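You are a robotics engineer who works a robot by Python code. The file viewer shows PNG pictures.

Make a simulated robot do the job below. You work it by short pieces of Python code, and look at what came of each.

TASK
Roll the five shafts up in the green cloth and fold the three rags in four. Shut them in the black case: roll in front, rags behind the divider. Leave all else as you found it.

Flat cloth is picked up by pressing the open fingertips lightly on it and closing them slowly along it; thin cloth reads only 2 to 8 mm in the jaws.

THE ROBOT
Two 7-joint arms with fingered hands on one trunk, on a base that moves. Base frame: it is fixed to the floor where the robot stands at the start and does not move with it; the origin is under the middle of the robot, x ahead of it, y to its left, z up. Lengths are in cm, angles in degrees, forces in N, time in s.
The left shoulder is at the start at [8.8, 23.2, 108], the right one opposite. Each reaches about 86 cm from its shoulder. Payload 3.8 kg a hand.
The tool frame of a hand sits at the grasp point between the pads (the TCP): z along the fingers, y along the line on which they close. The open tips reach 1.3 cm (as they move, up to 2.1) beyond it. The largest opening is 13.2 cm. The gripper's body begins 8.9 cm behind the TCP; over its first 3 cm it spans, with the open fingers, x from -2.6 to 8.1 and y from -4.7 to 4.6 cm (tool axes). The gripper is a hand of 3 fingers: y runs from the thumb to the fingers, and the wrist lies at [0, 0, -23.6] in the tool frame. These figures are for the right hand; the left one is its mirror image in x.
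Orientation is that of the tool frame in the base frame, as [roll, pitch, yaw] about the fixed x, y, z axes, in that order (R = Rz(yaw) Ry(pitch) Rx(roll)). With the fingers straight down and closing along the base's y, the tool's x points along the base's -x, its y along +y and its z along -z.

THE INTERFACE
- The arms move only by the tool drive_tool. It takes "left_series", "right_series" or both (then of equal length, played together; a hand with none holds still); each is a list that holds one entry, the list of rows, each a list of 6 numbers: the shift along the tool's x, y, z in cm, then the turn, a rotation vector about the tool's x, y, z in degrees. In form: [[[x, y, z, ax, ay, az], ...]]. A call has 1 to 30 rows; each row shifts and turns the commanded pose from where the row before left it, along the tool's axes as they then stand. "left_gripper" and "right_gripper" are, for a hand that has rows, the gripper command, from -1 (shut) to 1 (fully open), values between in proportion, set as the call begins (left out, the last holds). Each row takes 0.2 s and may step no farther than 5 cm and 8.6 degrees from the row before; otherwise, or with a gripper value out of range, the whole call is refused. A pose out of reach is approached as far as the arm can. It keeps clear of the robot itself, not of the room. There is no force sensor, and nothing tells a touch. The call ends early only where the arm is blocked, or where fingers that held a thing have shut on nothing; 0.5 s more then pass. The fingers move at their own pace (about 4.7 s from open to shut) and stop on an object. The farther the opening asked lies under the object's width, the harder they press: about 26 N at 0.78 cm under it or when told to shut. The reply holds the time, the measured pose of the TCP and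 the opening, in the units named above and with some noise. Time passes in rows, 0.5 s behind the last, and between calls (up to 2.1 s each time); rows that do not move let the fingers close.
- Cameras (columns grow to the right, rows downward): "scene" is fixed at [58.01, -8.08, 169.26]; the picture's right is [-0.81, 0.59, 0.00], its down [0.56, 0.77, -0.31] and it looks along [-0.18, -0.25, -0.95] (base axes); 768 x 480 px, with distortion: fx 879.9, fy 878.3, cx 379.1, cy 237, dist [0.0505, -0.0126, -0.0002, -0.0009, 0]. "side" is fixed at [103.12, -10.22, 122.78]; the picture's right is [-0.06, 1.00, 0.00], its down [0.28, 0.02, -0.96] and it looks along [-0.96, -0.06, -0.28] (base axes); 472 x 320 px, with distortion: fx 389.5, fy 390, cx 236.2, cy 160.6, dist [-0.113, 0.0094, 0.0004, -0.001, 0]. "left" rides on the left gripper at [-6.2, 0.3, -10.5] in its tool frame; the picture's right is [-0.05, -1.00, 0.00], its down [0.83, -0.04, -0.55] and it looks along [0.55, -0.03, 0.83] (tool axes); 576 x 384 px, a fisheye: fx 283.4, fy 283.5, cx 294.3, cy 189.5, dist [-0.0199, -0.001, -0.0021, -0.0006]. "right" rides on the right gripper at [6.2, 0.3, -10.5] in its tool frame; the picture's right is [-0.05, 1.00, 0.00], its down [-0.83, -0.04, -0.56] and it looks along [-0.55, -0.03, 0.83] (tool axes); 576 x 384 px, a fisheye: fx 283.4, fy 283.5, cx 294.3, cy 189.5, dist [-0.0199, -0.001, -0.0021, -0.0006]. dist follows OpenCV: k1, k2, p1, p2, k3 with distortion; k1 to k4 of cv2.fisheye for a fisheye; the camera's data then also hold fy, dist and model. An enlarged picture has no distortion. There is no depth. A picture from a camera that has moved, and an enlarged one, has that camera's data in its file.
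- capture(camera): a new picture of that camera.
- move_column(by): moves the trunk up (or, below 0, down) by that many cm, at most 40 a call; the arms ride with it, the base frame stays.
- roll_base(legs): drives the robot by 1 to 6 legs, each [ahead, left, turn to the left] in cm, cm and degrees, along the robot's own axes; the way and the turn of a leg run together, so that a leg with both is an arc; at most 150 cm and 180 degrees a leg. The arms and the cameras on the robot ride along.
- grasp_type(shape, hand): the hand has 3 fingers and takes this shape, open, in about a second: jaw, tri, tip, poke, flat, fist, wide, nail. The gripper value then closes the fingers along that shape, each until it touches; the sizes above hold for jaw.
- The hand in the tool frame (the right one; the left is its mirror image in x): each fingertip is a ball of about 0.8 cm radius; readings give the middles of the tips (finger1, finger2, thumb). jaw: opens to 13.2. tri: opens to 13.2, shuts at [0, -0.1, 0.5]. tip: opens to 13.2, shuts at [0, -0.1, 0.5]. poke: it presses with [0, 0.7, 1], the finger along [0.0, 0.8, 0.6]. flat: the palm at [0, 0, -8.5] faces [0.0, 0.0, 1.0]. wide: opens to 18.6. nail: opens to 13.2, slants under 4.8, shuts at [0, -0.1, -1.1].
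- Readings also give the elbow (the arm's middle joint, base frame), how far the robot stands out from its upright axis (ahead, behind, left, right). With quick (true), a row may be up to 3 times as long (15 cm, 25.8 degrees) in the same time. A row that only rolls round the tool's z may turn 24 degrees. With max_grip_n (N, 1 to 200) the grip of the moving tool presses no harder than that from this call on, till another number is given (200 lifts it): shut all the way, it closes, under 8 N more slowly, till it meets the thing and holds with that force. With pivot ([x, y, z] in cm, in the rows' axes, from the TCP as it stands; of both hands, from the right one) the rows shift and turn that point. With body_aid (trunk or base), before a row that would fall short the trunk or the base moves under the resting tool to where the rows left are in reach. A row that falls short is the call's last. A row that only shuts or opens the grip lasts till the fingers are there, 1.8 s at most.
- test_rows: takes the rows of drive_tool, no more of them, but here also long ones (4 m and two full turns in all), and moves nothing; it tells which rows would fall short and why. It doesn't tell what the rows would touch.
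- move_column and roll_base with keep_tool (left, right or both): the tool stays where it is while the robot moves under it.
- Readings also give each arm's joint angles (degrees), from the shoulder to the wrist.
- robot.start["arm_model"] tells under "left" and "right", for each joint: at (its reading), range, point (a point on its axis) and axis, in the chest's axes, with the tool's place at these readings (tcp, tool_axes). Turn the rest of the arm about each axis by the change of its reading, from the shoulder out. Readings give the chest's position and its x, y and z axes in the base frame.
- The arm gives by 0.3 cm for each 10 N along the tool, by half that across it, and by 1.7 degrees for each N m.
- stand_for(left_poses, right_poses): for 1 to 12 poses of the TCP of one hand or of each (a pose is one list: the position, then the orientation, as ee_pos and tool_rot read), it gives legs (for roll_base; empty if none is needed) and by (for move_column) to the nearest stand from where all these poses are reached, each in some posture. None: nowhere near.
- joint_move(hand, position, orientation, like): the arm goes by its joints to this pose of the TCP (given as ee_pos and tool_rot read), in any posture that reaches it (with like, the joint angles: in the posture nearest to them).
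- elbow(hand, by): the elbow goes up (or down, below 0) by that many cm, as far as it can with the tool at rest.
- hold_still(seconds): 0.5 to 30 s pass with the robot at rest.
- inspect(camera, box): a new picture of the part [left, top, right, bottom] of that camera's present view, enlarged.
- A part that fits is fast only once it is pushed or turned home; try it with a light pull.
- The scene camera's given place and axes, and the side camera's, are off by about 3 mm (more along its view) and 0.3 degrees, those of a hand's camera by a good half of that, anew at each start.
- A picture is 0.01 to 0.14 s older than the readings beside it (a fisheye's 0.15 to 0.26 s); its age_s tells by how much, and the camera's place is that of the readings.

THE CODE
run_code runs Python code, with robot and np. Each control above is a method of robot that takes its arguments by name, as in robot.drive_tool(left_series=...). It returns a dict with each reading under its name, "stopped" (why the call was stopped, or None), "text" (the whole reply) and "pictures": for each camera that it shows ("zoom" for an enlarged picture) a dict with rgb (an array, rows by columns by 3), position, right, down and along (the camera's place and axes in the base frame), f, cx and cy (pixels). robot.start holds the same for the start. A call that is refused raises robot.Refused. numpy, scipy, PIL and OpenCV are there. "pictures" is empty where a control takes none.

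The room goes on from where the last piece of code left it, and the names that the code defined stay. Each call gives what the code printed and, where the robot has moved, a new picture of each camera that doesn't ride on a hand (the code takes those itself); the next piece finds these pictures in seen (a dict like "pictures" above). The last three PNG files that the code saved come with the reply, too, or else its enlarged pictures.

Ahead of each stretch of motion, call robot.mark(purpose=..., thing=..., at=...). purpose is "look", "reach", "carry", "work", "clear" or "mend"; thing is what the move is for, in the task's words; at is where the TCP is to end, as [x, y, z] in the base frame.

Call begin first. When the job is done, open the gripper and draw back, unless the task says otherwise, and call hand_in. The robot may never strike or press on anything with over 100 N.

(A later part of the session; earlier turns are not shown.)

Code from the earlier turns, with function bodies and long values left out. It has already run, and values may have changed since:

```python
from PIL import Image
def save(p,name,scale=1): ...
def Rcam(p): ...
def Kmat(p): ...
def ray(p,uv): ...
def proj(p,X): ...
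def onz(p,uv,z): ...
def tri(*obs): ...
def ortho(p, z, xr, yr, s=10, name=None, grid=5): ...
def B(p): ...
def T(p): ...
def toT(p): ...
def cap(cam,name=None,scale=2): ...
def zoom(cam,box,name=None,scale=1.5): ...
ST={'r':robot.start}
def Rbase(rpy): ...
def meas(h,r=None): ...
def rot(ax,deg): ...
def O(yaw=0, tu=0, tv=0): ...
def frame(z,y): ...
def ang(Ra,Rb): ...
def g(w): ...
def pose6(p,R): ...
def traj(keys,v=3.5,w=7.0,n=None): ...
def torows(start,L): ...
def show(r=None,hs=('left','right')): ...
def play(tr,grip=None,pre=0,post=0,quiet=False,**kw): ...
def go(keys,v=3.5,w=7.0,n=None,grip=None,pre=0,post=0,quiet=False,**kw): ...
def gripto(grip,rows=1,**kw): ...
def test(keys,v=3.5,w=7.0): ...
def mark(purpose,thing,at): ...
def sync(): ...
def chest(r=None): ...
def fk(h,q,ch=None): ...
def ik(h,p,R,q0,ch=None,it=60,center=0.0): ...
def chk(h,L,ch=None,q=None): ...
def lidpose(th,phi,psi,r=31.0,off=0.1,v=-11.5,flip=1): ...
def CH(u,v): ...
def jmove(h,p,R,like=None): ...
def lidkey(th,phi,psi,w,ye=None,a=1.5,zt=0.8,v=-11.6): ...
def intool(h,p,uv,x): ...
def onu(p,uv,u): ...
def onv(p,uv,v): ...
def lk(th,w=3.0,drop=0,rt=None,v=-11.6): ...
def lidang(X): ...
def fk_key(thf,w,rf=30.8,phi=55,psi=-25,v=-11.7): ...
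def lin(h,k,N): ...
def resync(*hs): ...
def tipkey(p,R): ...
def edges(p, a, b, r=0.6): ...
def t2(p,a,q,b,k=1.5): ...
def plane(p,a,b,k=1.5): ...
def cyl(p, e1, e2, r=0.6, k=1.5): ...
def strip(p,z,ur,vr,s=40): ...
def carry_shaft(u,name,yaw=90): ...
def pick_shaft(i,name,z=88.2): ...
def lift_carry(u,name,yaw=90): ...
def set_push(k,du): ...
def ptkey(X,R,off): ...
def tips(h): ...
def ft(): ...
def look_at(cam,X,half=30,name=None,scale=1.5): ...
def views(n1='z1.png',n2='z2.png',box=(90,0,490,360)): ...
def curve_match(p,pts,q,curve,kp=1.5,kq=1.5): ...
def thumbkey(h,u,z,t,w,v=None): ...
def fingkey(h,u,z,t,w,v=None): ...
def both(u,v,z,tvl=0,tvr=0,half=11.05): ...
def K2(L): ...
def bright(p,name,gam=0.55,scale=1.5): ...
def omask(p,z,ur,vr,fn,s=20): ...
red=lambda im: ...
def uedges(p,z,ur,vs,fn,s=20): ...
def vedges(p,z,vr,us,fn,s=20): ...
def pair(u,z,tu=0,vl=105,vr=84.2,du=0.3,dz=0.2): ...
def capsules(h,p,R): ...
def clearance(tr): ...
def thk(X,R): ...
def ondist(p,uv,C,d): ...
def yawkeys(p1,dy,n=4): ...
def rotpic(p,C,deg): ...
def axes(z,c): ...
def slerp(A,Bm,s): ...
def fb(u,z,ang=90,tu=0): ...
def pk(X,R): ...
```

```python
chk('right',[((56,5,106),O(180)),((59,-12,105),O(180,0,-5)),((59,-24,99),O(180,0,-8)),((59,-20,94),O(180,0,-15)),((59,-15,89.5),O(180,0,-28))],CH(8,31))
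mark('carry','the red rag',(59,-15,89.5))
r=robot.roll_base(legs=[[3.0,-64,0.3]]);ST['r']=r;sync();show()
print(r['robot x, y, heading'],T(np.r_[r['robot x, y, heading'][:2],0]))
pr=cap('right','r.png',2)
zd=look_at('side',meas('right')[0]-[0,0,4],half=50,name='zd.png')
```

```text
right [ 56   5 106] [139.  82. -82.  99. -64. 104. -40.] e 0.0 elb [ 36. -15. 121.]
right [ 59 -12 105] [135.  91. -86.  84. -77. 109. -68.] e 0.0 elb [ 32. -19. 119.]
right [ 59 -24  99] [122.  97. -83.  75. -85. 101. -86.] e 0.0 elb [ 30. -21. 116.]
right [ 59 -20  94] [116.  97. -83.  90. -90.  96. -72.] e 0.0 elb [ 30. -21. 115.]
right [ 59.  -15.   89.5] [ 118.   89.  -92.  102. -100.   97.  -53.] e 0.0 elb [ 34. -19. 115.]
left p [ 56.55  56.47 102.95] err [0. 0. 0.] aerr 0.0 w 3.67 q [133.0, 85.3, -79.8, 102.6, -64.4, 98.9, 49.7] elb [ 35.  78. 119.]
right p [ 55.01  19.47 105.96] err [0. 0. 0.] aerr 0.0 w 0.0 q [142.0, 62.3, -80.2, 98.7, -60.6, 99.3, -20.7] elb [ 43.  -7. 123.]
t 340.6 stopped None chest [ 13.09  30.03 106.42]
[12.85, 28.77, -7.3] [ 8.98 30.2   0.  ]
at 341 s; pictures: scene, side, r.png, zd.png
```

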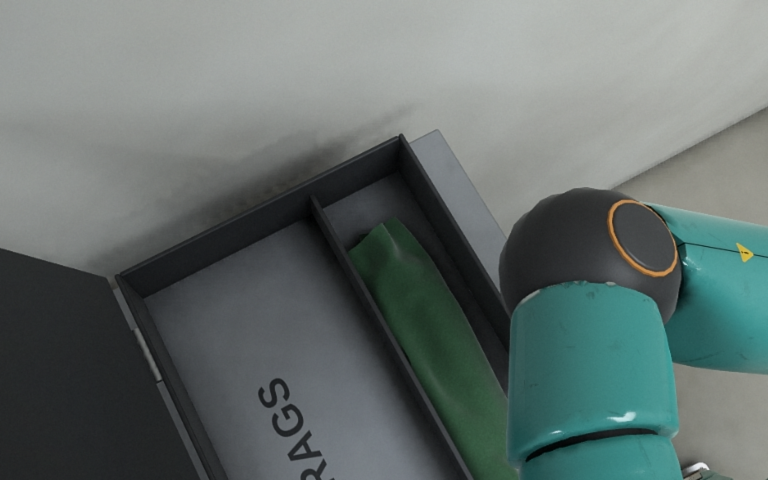

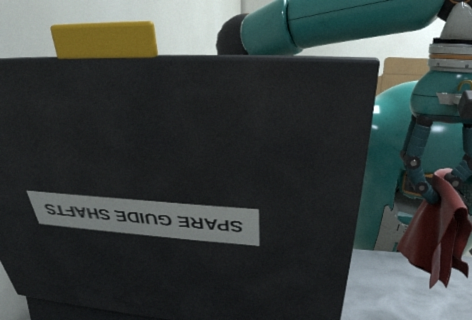

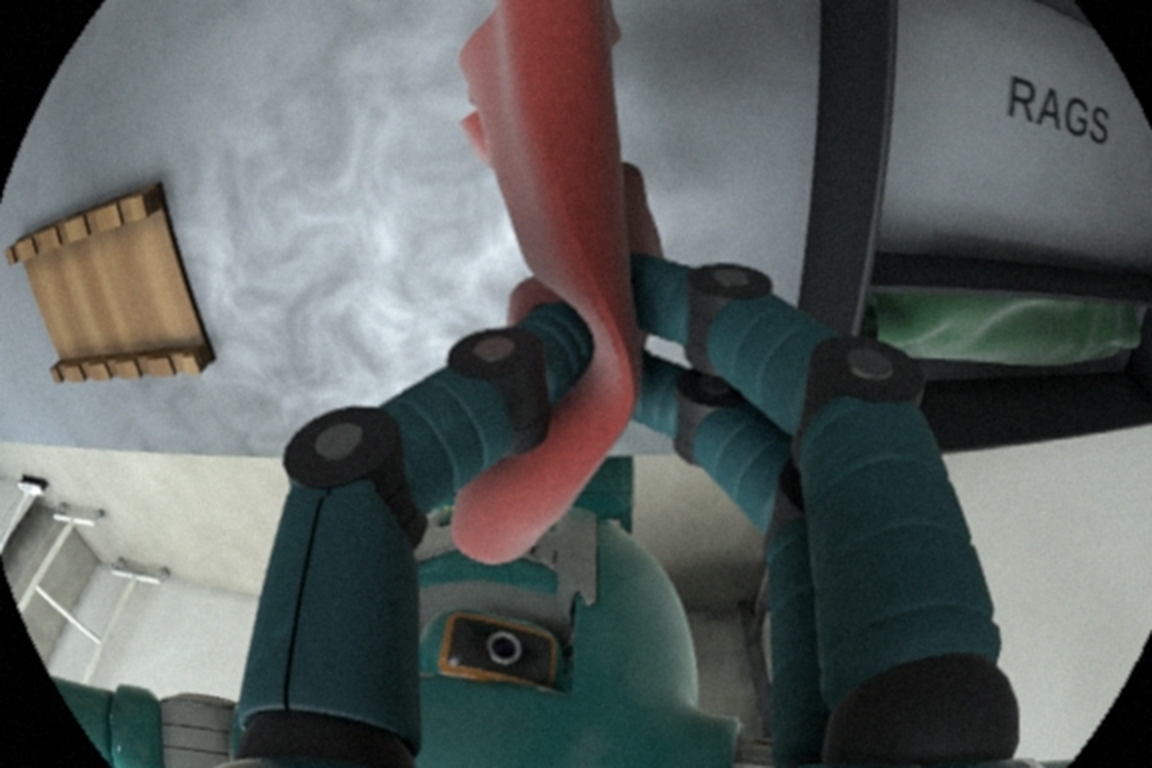

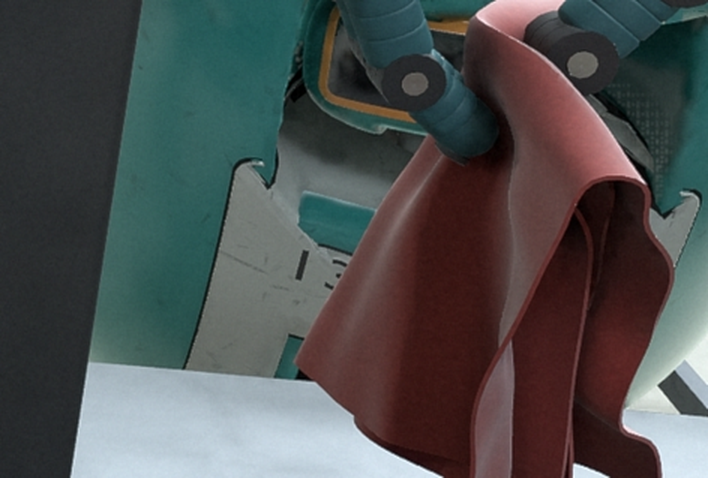

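```python
zd=zoom('side',[385,160,472,300],'zd.png',2)
zl=look_at('left',(55,19.5,100),half=45,name='zl.png')
pd=cap('side')
for uv in ((431,287),(447,288),(469,279),(401,251)):
    print(uv,onu(pd,uv,55).round(1),onu(pd,uv,60).round(1),onu(pd,uv,51).round(1))
```

```text
(431, 287) [55.  21.2 92. ] [60.  19.4 95.1] [51.  22.7 89.4]
(447, 288) [55.  23.4 92. ] [60.  21.3 95.1] [51.  25.  89.4]
(469, 279) [55.  26.1 93.6] [60.  23.7 96.6] [51.  28.  91.2]
(401, 251) [55.  16.4 97.2] [60.  15.1 99.8] [51.  17.5 95.1]
at 341 s; pictures: zd.png, zl.png
```

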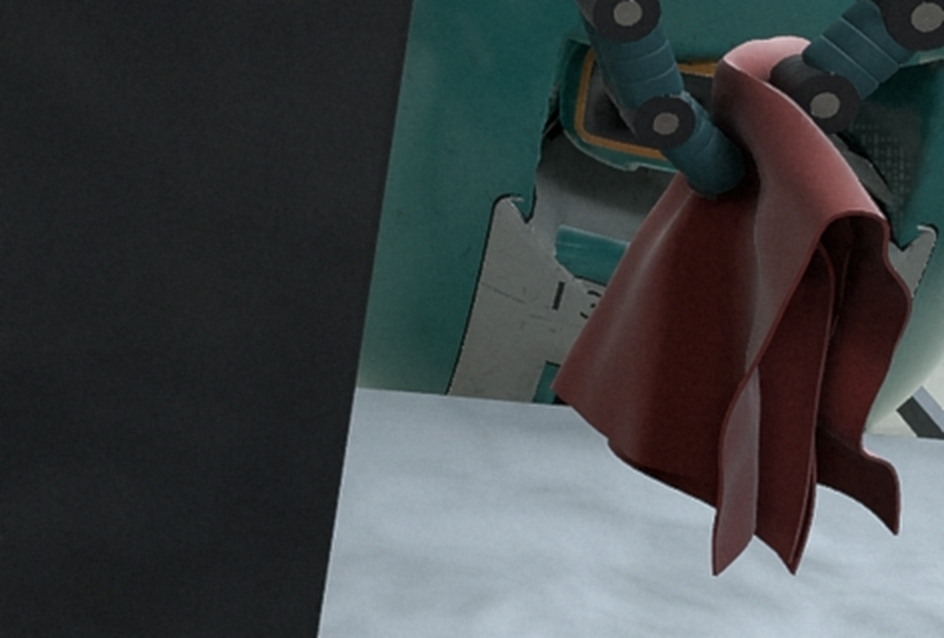

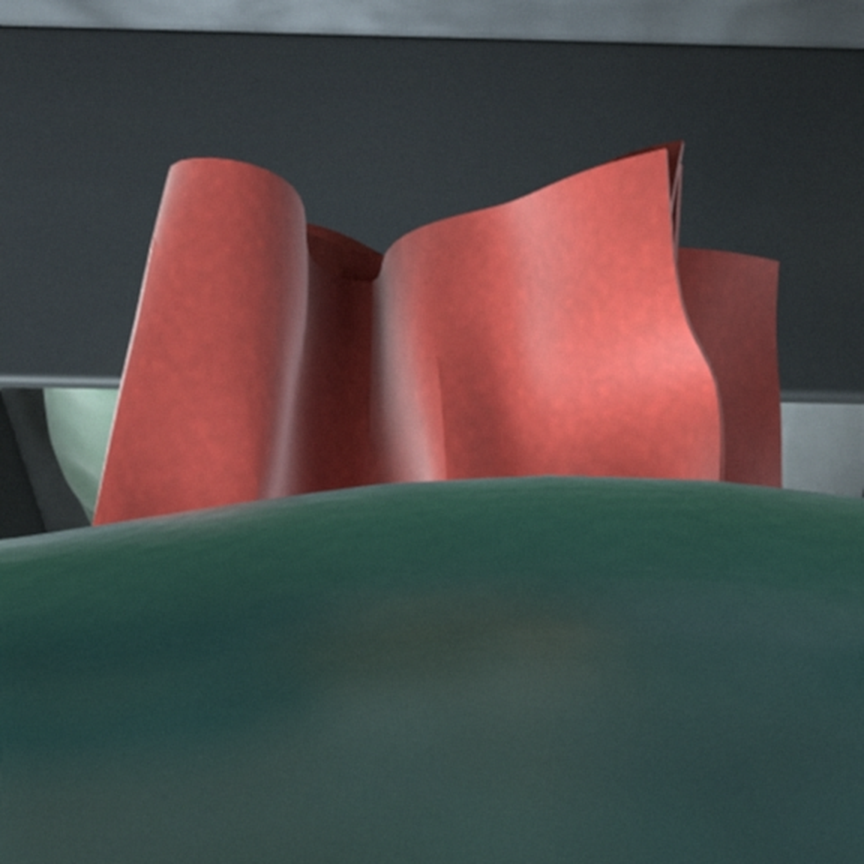

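```python
kr=[((51,5,106.5),O(150)),((46.5,-12,105.5),O(112,0,-3)),((45,-22,102.5),O(90,0,-4))]
fut=[((45.5,-22,97.8),O(90,0,-4)),((54,-22,94.5),O(90,-5,-2)),((61,-22,88.8),O(90,-10,0))]
r=test({'right':kr+fut})
chk('right',kr+fut,CH(8.8,30.1))
if 'every row' in r['text']:
    go({'right':kr},v=3.0,w=6)
    pr=cap('right','r.png',2)
    ps=cap('scene','s.png',1.5)
```

```text
22 rows: every row is in reach
right fingertips at the last pose, as now bent (base frame): [[56.5, -30.9, 88.5], [56.9, -28.5, 88.5], [58.2, -29.9, 88.3]]
right [ 51.    5.  106.5] [138.  87. -76. 111. -60. 106.  -1.] e 0.0 elb [ 34. -18. 121.]
right [ 46.5 -12.  105.5] [108. 112. -50. 111. -65. 113.  11.] e 0.0 elb [ 22. -24. 117.]
right [ 45.  -22.  102.5] [ 70. 131. -39. 103. -60.  92.   6.] e 0.0 elb [ 15. -21. 123.]
right [ 45.5 -22.   97.8] [ 71. 130. -45. 107. -63.  85.   7.] e 0.0 elb [ 16. -21. 123.]
right [ 54.  -22.   94.5] [ 93. 104. -58.  88. -77. 101.  10.] e 0.0 elb [ 26. -24. 114.]
right [ 61.  -22.   88.8] [112.  88. -88.  65. -75.  96.   2.] e 0.0 elb [ 35. -20. 113.]
right p [ 44.92 -22.06 102.53] err [-0.08 -0.06  0.03] aerr 0.2 w 0.0 q [139.0, 121.4, -88.1, 104.9, -77.1, 111.9, 13.5] elb [ 18. -25. 115.]
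t 345.2 stopped None chest [ 13.1   29.98 106.4 ]
at 346 s; pictures: scene, side, r.png, s.png
```

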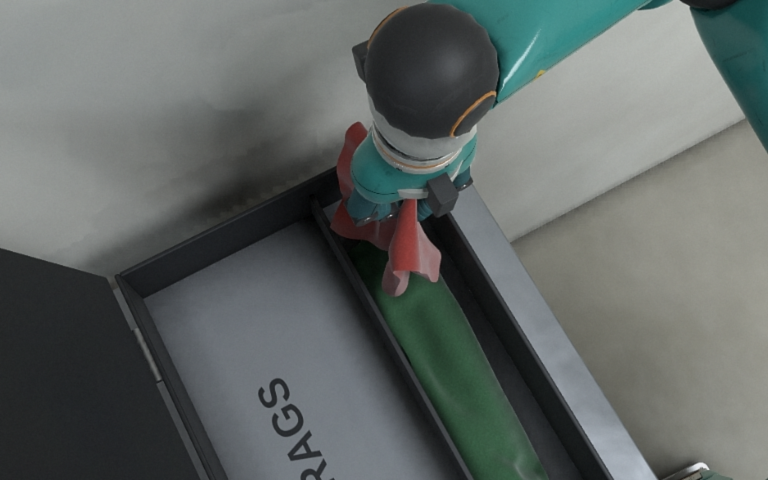

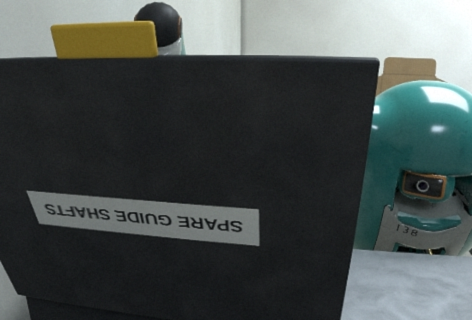

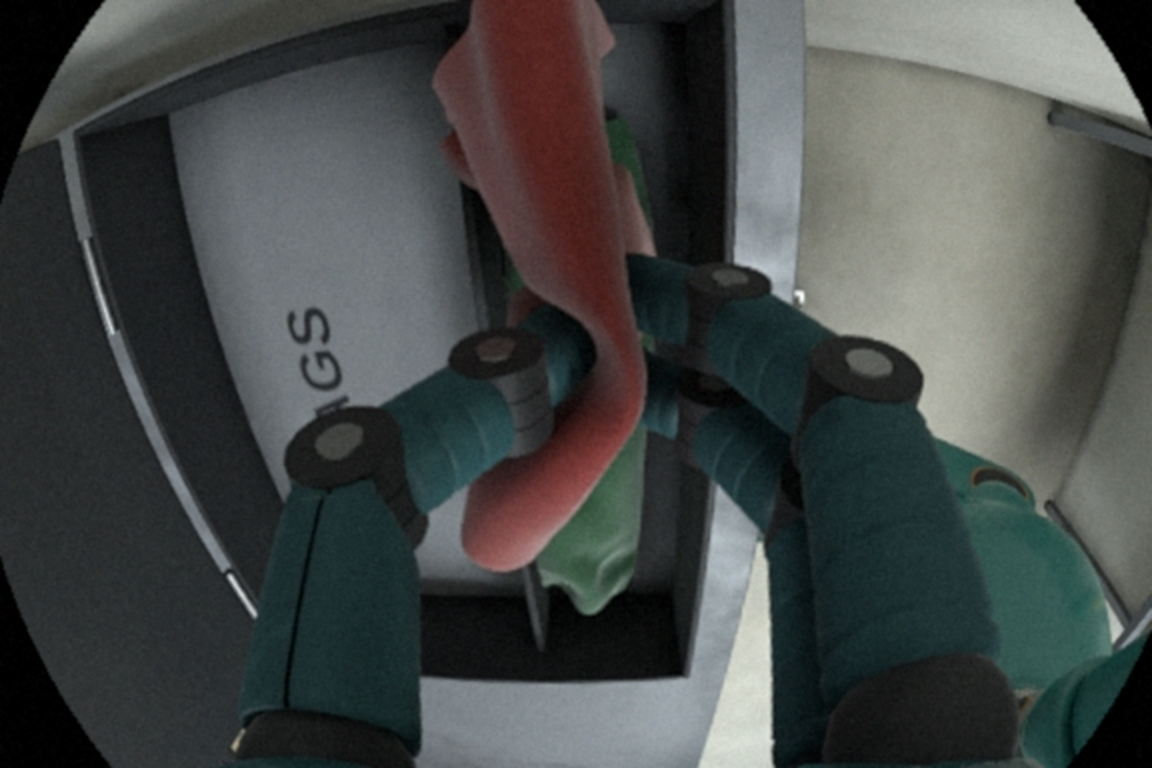

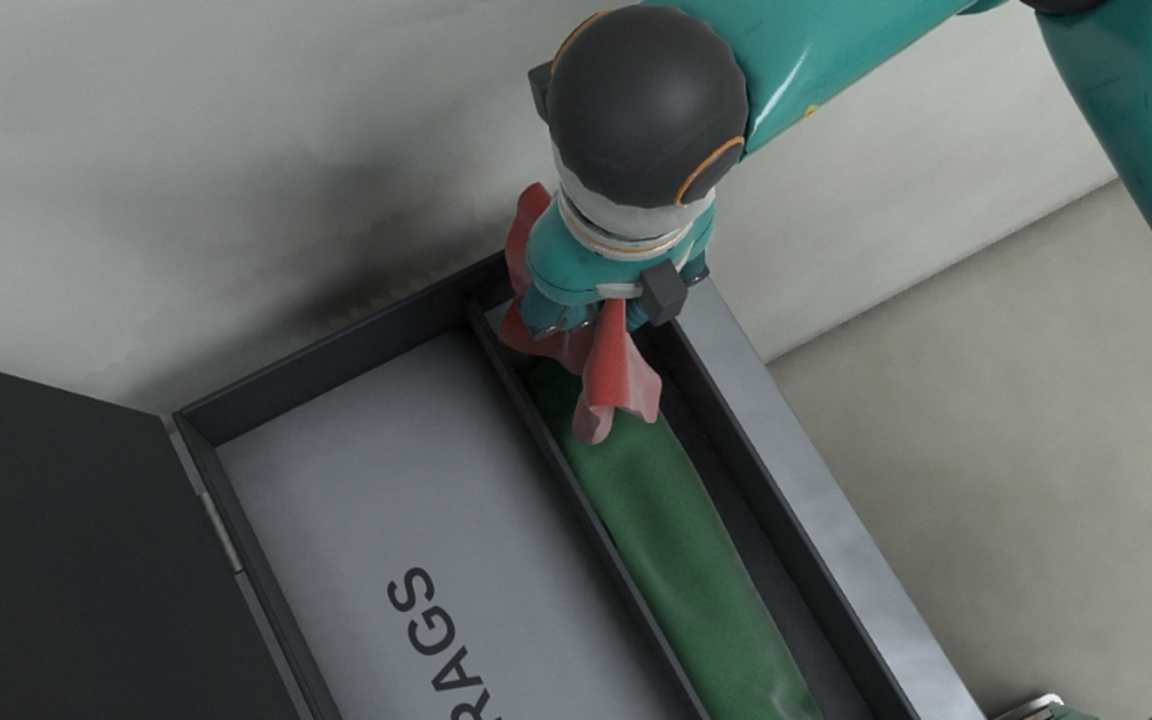

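```python
print('leading corner',tri((pr,(443/2,147/2)),(ps,(499/1.5,334/1.5))))
zr=zoom('right',[200,0,380,100],'zr.png')
for z in (100,102,104): print('crease tip',onz(ps,(536/1.5,183/1.5),z).round(1),proj(zr,onz(ps,(536/1.5,183/1.5),z))*1.5)
print('back wall floor',onz(pr,(170/2,116/2),86.4),onz(pr,(282/2,495/2),86.4),onz(ps,(217/1.5,447/1.5),86.4))
print('back rim',onz(pr,(78/2,135/2),93.9),onz(pr,(100/2,290/2),93.9),onz(pr,(235/2,585/2),93.9))
print('divider',onz(pr,(462/2,200/2),89.9),onz(pr,(540/2,650/2),89.9))
print('left wall',onz(pr,(600/2,595/2),86.4),'right wall',onz(pr,(300/2,66/2),86.4))
```

```text
leading corner (array([ 49.88, -25.66,  93.29]), [0.11, 0.11])
crease tip [ 44.4 -30.5 100. ] [[454.53  73.47]]
crease tip [ 44.9 -29.7 102. ] [[410.12 143.78]]
crease tip [ 45.3 -28.8 104. ] [[350.55 238.08]]
back wall floor [ 68.3  -30.25  86.4 ] [68.12 -3.38 86.4 ] [ 68.5  -29.63  86.4 ]
back rim [ 68.47 -30.55  93.9 ] [ 69.46 -22.57  93.9 ] [69.55 -1.58 93.9 ]
divider [ 50.3  -23.03  89.9 ] [50.08  9.1  89.9 ]
left wall [45.49  6.74 86.4 ] right wall [ 58.97 -30.65  86.4 ]
at 346 s; pictures: zr.png
```

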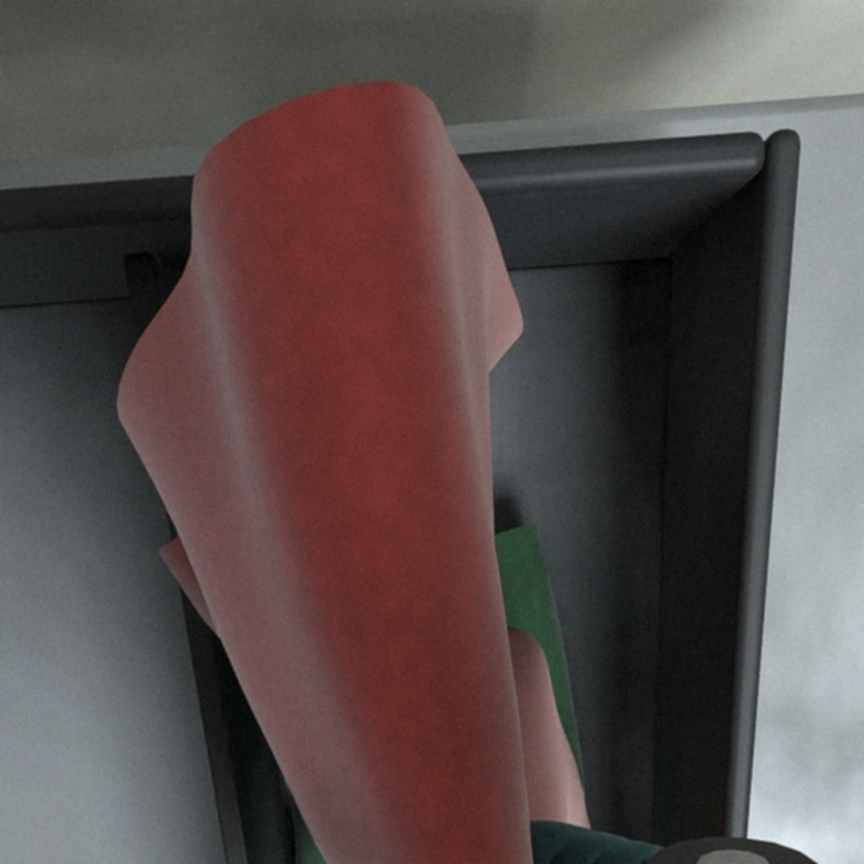

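```python
def lane(v,dz=0):
    return [((43.3,v,100),O(90,0,-4)),((43.4,v,97.6),O(90,0,-4)),((46,v,96.6),O(90,-2,-3)),((50,v,95.8),O(90,-5,-2)),((55,v,93.8),O(90,-8,-1)),((58.7,v,90.9+dz),O(90,-10,0)),((60.3,v,88.9+dz),O(90,-10,0))]
kr=lane(-21)
r=test({'right':kr},v=1.5)
if 'every row' in r['text']:
    mark('work','the red rag',(60.3,-21,88.9))
    go({'right':kr},v=[1.5,1.2,1.2,1.5,1.5,1.4,1.0])
    pr=cap('right');bright(pr,'r.png',.75,2)
    zs=zoom('scene',[180,130,480,400],'zs.png')
```

```text
17 rows: every row is in reach
right fingertips at the last pose, as now bent (base frame): [[55.9, -29.8, 88.6], [56.3, -27.4, 88.6], [57.6, -28.8, 88.4]]
right p [ 60.29 -21.05  88.92] err [-0.01 -0.05  0.02] aerr 0.2 w 0.0 q [121.0, 89.4, -101.6, 69.7, -70.3, 92.3, 3.2] elb [ 35. -20. 115.]
t 350.6 stopped None chest [ 13.08  29.98 106.52]
at 351 s; pictures: scene, side, r.png, zs.png
```

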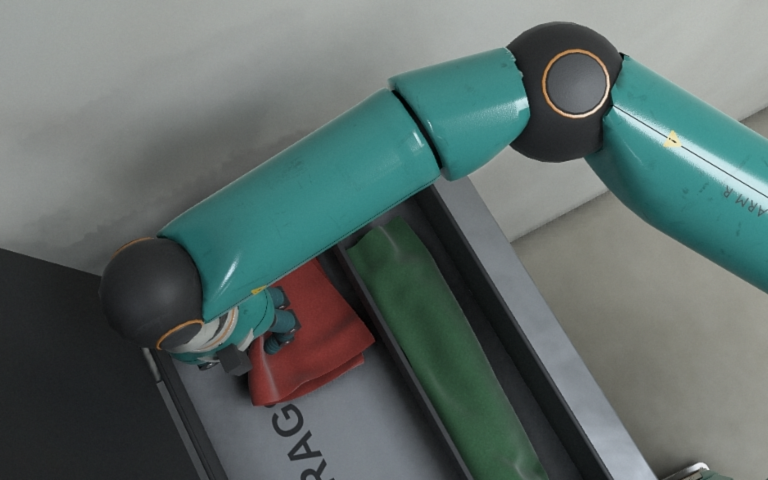

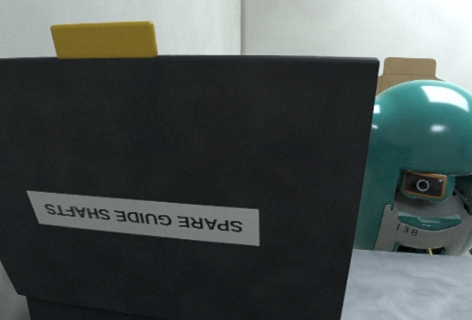

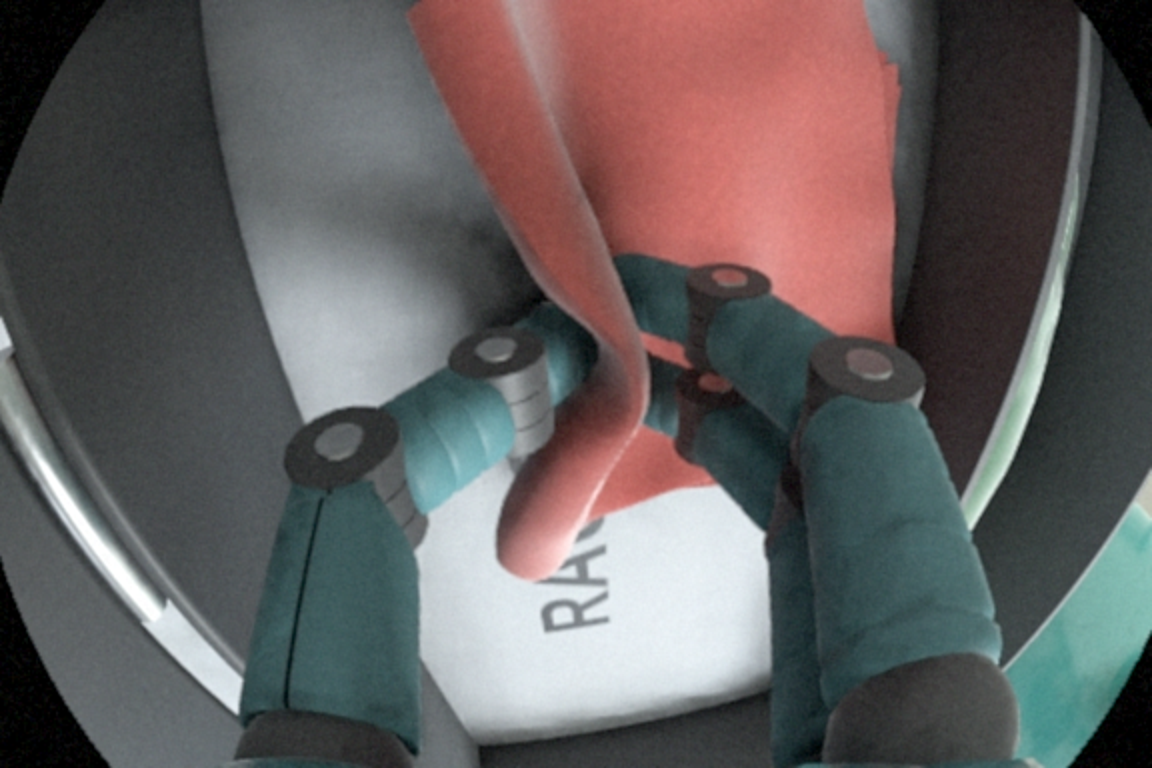

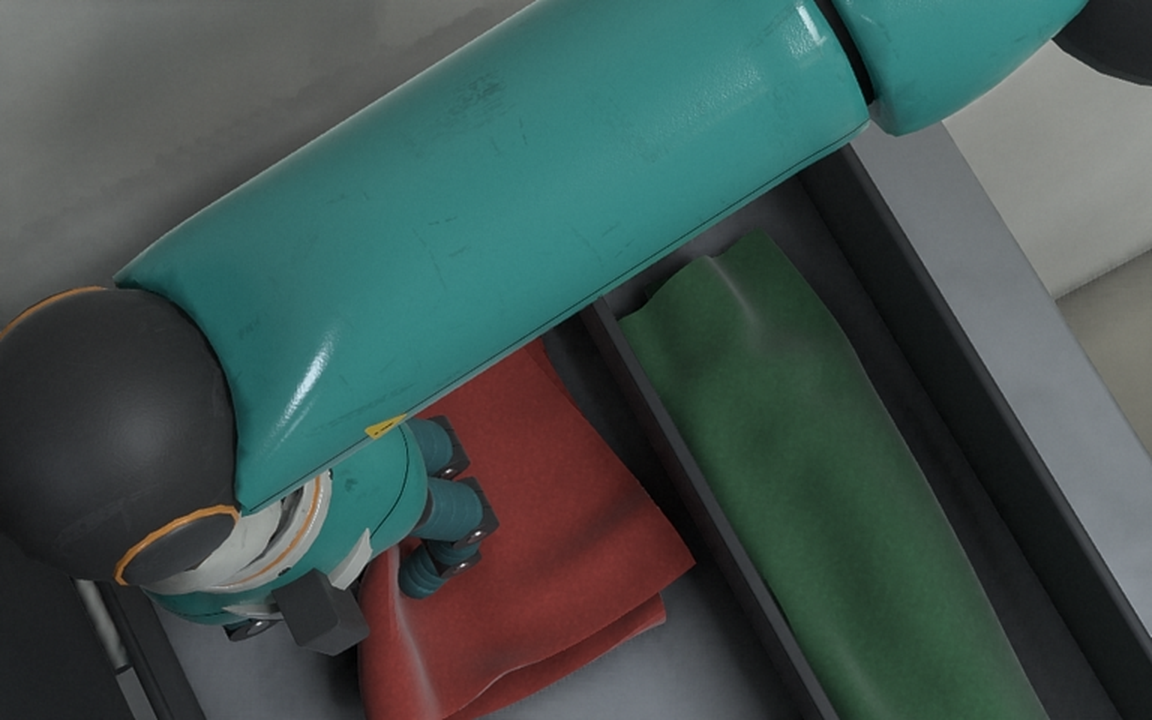

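```python
show()
p=cap('scene','s.png',2)
```

```text
left p [ 56.54  56.4  102.93] err [-0.01 -0.07 -0.02] aerr 0.0 w 3.67 q [132.9, 85.3, -79.9, 102.7, -64.5, 98.7, 49.7] elb [ 35.  78. 119.]
right p [ 60.29 -21.05  88.92] err [-0.01 -0.05  0.02] aerr 0.2 w 0.0 q [121.0, 89.4, -101.6, 69.7, -70.3, 92.3, 3.2] elb [ 35. -20. 115.]
t 350.6 stopped None chest [ 13.08  29.98 106.52]
at 351 s; pictures: s.png
```

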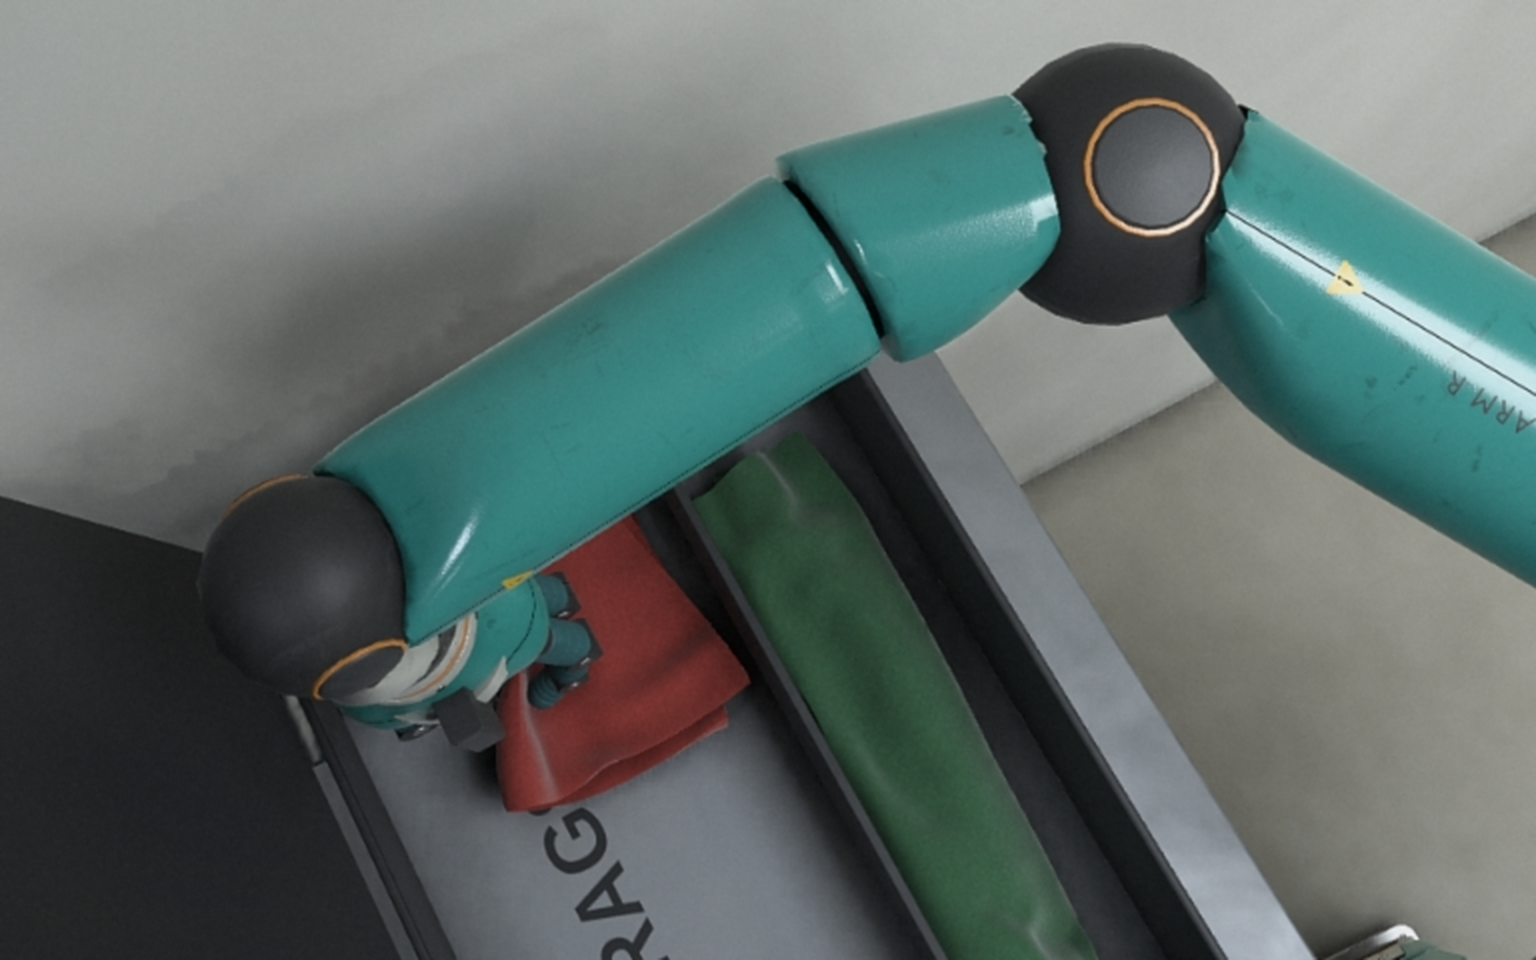

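```python
mark('clear','red rag',(60.6,-21,89.2))
r=go({'right':[((60.6,-21,89.2),O(90,-10,0))]},n=[4],grip={'right':3.0},post=3)
p=zoom('right',[60,0,520,300],'a.png');bright(p,'a.png',0.7,1.5)
p=look_at('scene',(57,-21,88),110,'b.png')
```

```text
right p [ 60.56 -21.1   89.23] err [-0.04 -0.1   0.03] aerr 0.3 w 3.02 q [121.2, 89.0, -101.4, 68.8, -70.3, 92.8, 2.9] elb [ 35. -20. 115.]
t 353.0 stopped None chest [ 13.07  29.98 106.52]
at 353 s; pictures: scene, side, a.png, b.png
```

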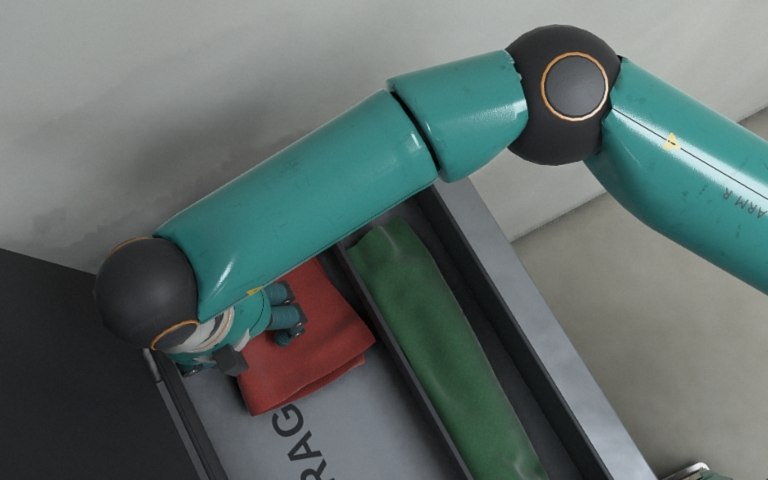

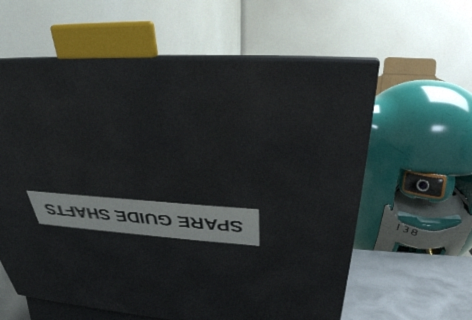

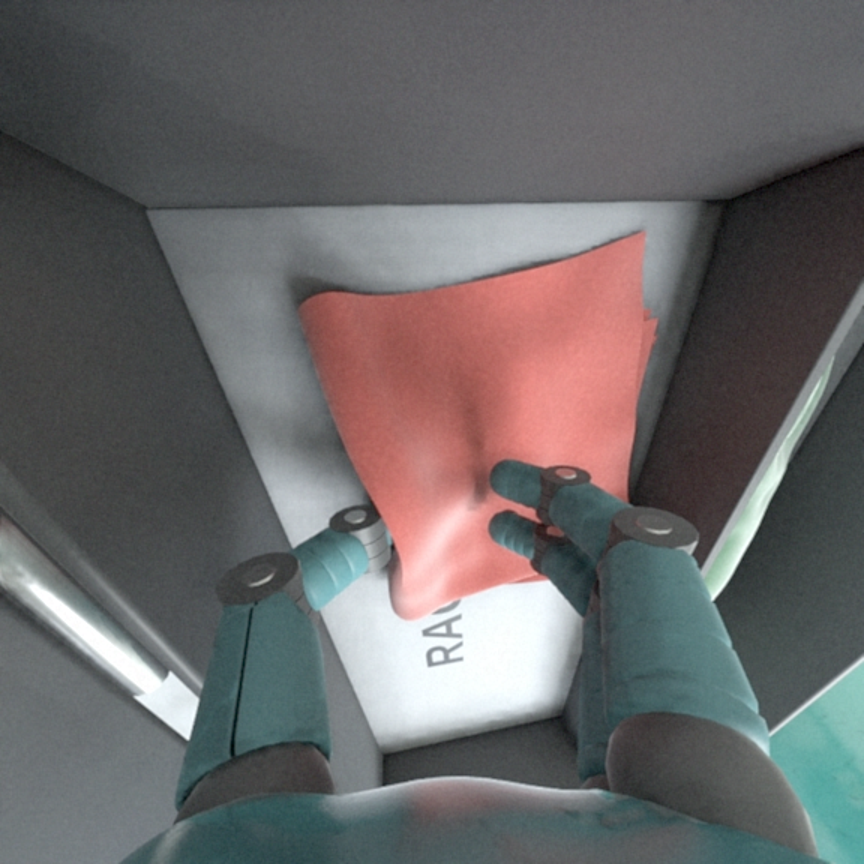

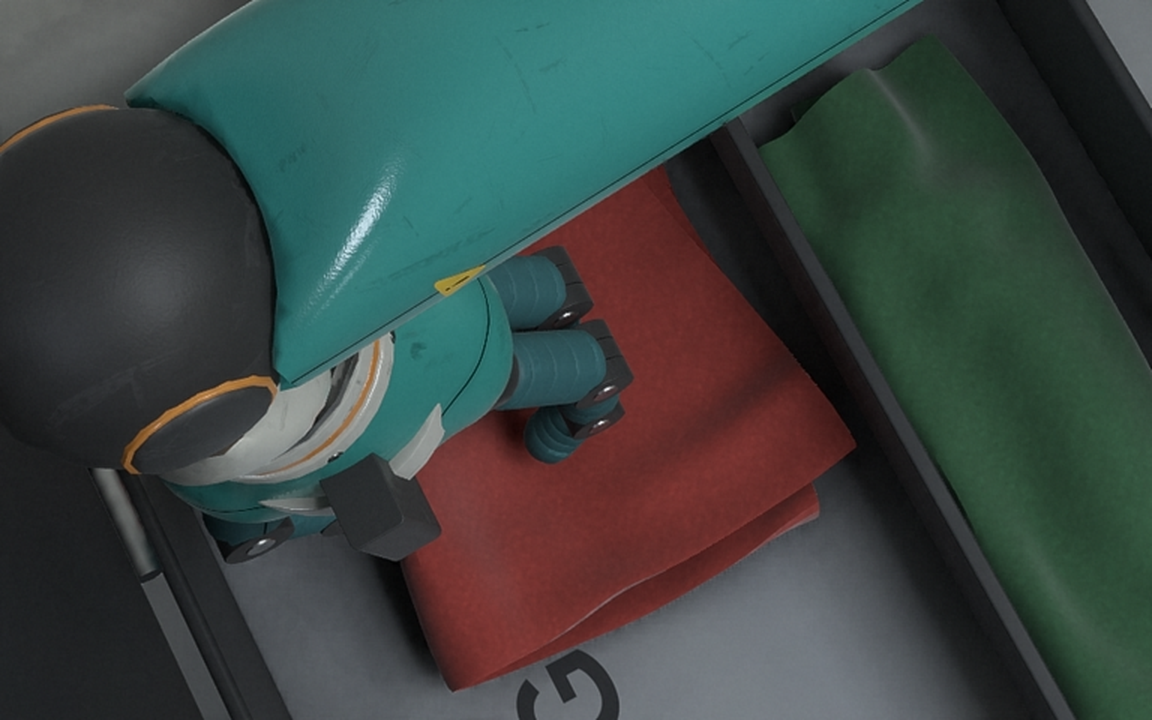

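```python
keys={'right':[((62.3,-21,90.3),O(90,5,0)),((63.6,-21,92),O(90,14,0)),((62.8,-20,96),O(90,14,0)),((58,-12,103),O(90,8,0))]}
chk('right',keys['right'])
r=test(keys)
```

```text
right [ 62.3 -21.   90.3] [106.  98. -79.  81. -77.  84.   9.] e 0.0 elb [ 30. -23. 114.]
right [ 63.6 -21.   92. ] [ 99. 102. -70.  86. -79.  77.  10.] e 0.0 elb [ 28. -23. 114.]
right [ 62.8 -20.   96. ] [102. 103. -66.  88. -79.  83.  12.] e 0.0 elb [ 28. -23. 115.]
right [ 58 -12 103] [119. 101. -68.  97. -75. 100.  27.] e 0.0 elb [ 28. -23. 117.]
8 rows: every row is in reach
right fingertips at the last pose, as now bent (base frame): [[53.5, -20.4, 102.2], [53.9, -18.0, 102.2], [58.3, -19.8, 102.9]]
at 353 s; pictures: scene, side
```

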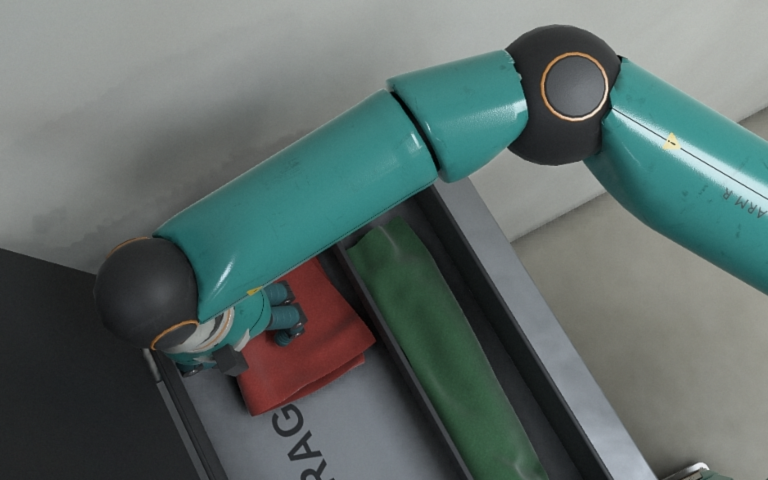

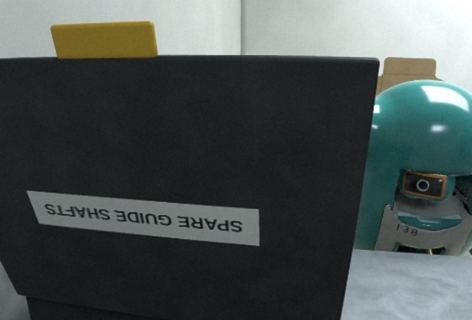

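```python
mark('clear','red rag',(58,-12,103))
r=go(keys,v=[0.8,0.8,1.6,3.2])
p=zoom('right',[60,0,520,300],'a.png');bright(p,'a.png',0.7,1.2)
p=look_at('scene',(57,-21,88),110,'b.png',1.2)
p=cap('left','c.png',2)
```

```text
right p [ 57.94 -12.08 103.04] err [-0.06 -0.08  0.04] aerr 0.3 w 3.02 q [141.2, 101.8, -93.6, 97.6, -73.9, 96.8, 25.8] elb [ 28. -22. 118.]
t 355.9 stopped None chest [ 13.11  29.96 106.38]
at 356 s; pictures: scene, side, a.png, b.png, c.png
```

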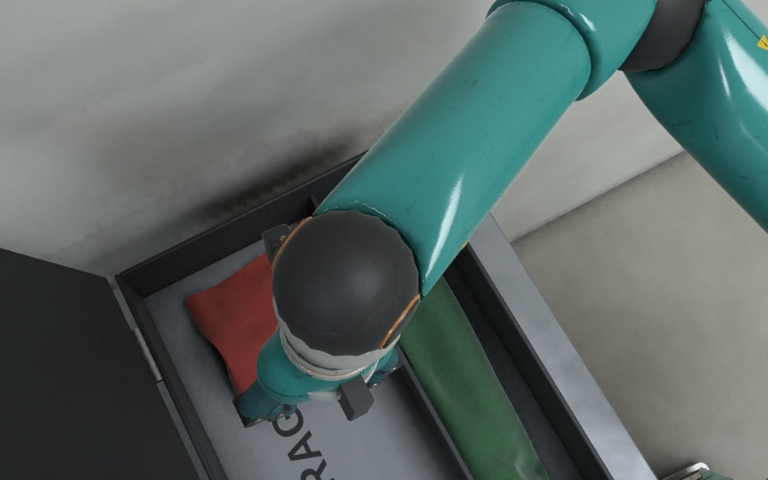

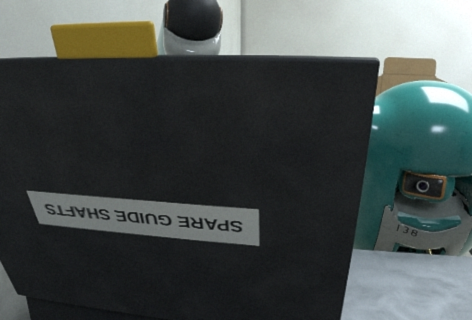

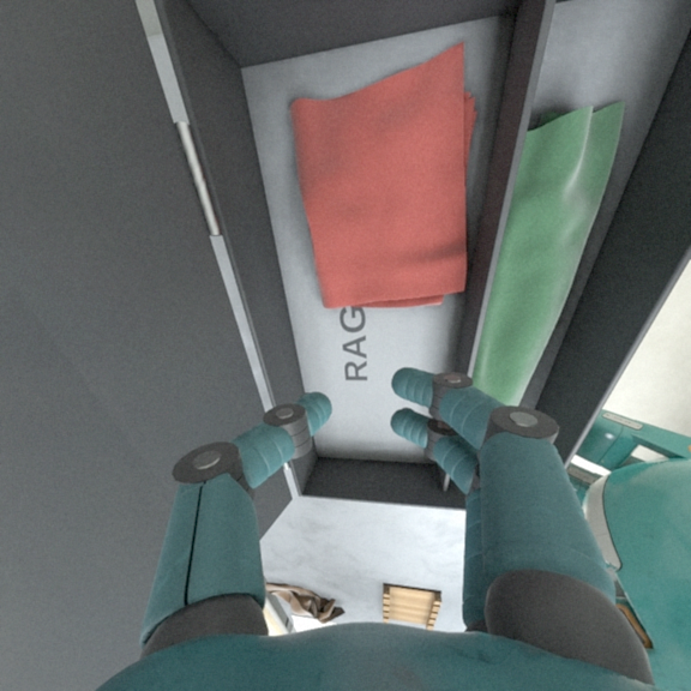

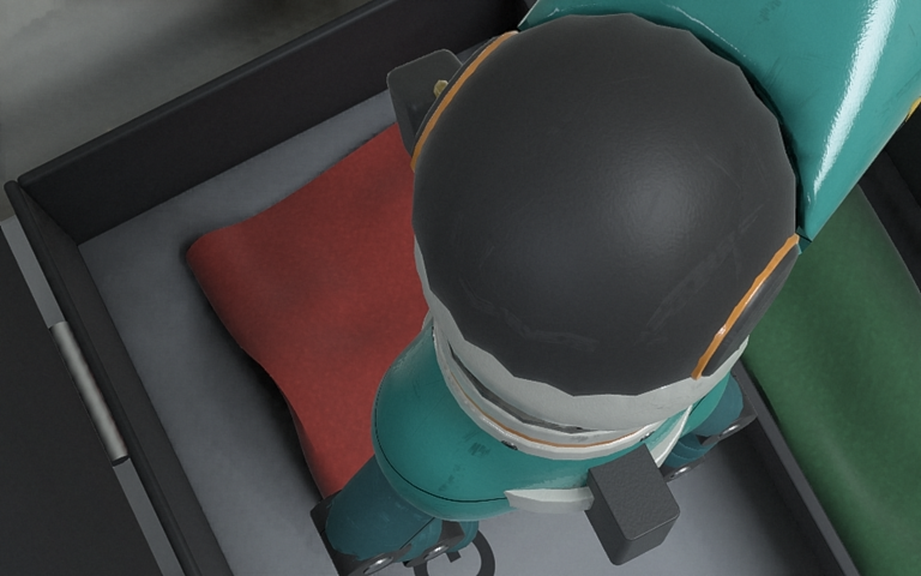

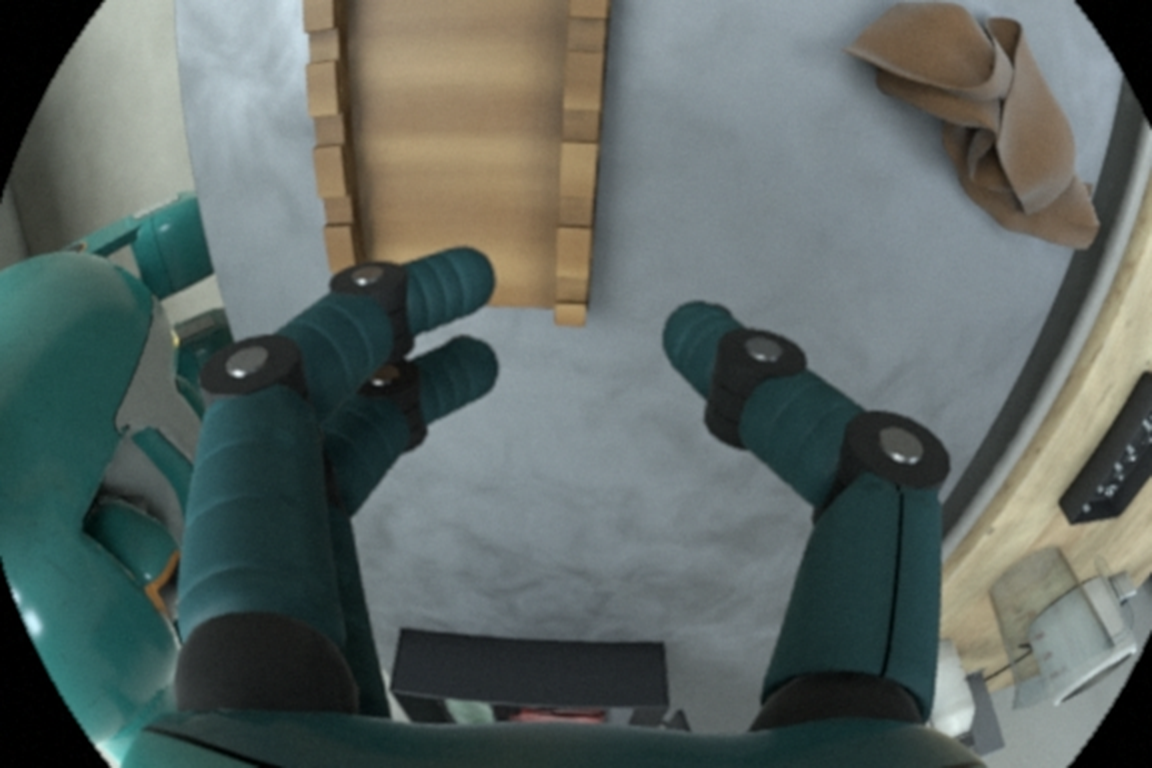

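```python
pb1=zoom('left',[410,0,565,140],'a.png');bright(pb1,'a.png',0.8,1.6)
print(pb1['rgb'].shape)
pb2=look_at('right',(78,64,88),32,'b.png',1.5)
print(pb2['rgb'].shape)
```

```text
(576, 576, 3)
(576, 576, 3)
at 356 s; pictures: a.png, b.png
```

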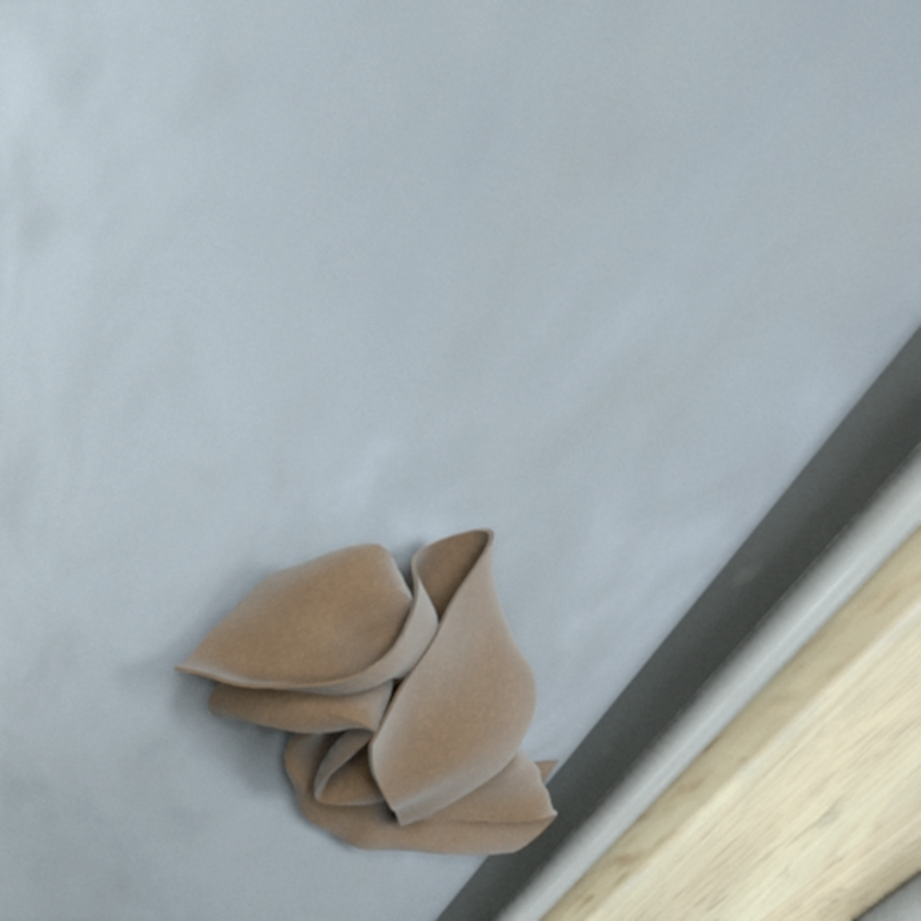

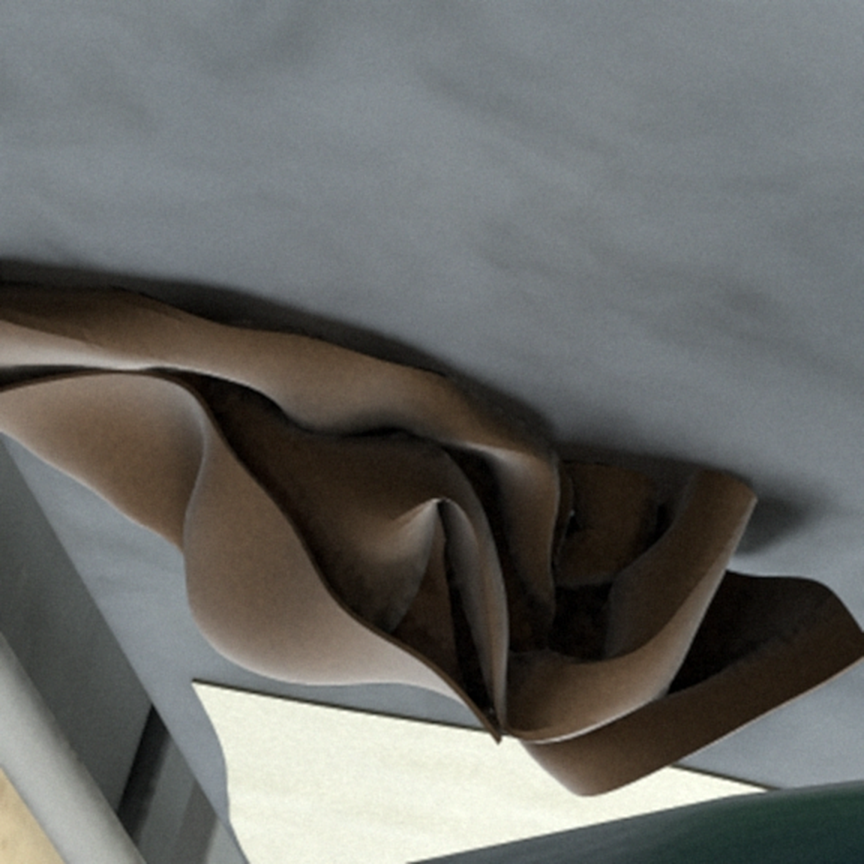

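```python
pb1=zoom('left',[420,0,560,130]);
pb1=look_at('left',(76,64,88),42);bright(pb1,'a.png',0.75,1.8)
pb2=look_at('right',(77,64,88),44);im=np.rot90(pb2['rgb'],2);Image.fromarray((255*(im/255.)**0.55).astype(np.uint8)).resize((1152,1152),Image.BICUBIC).save('b.png')
```

```text
at 356 s; pictures: a.png, b.png
```

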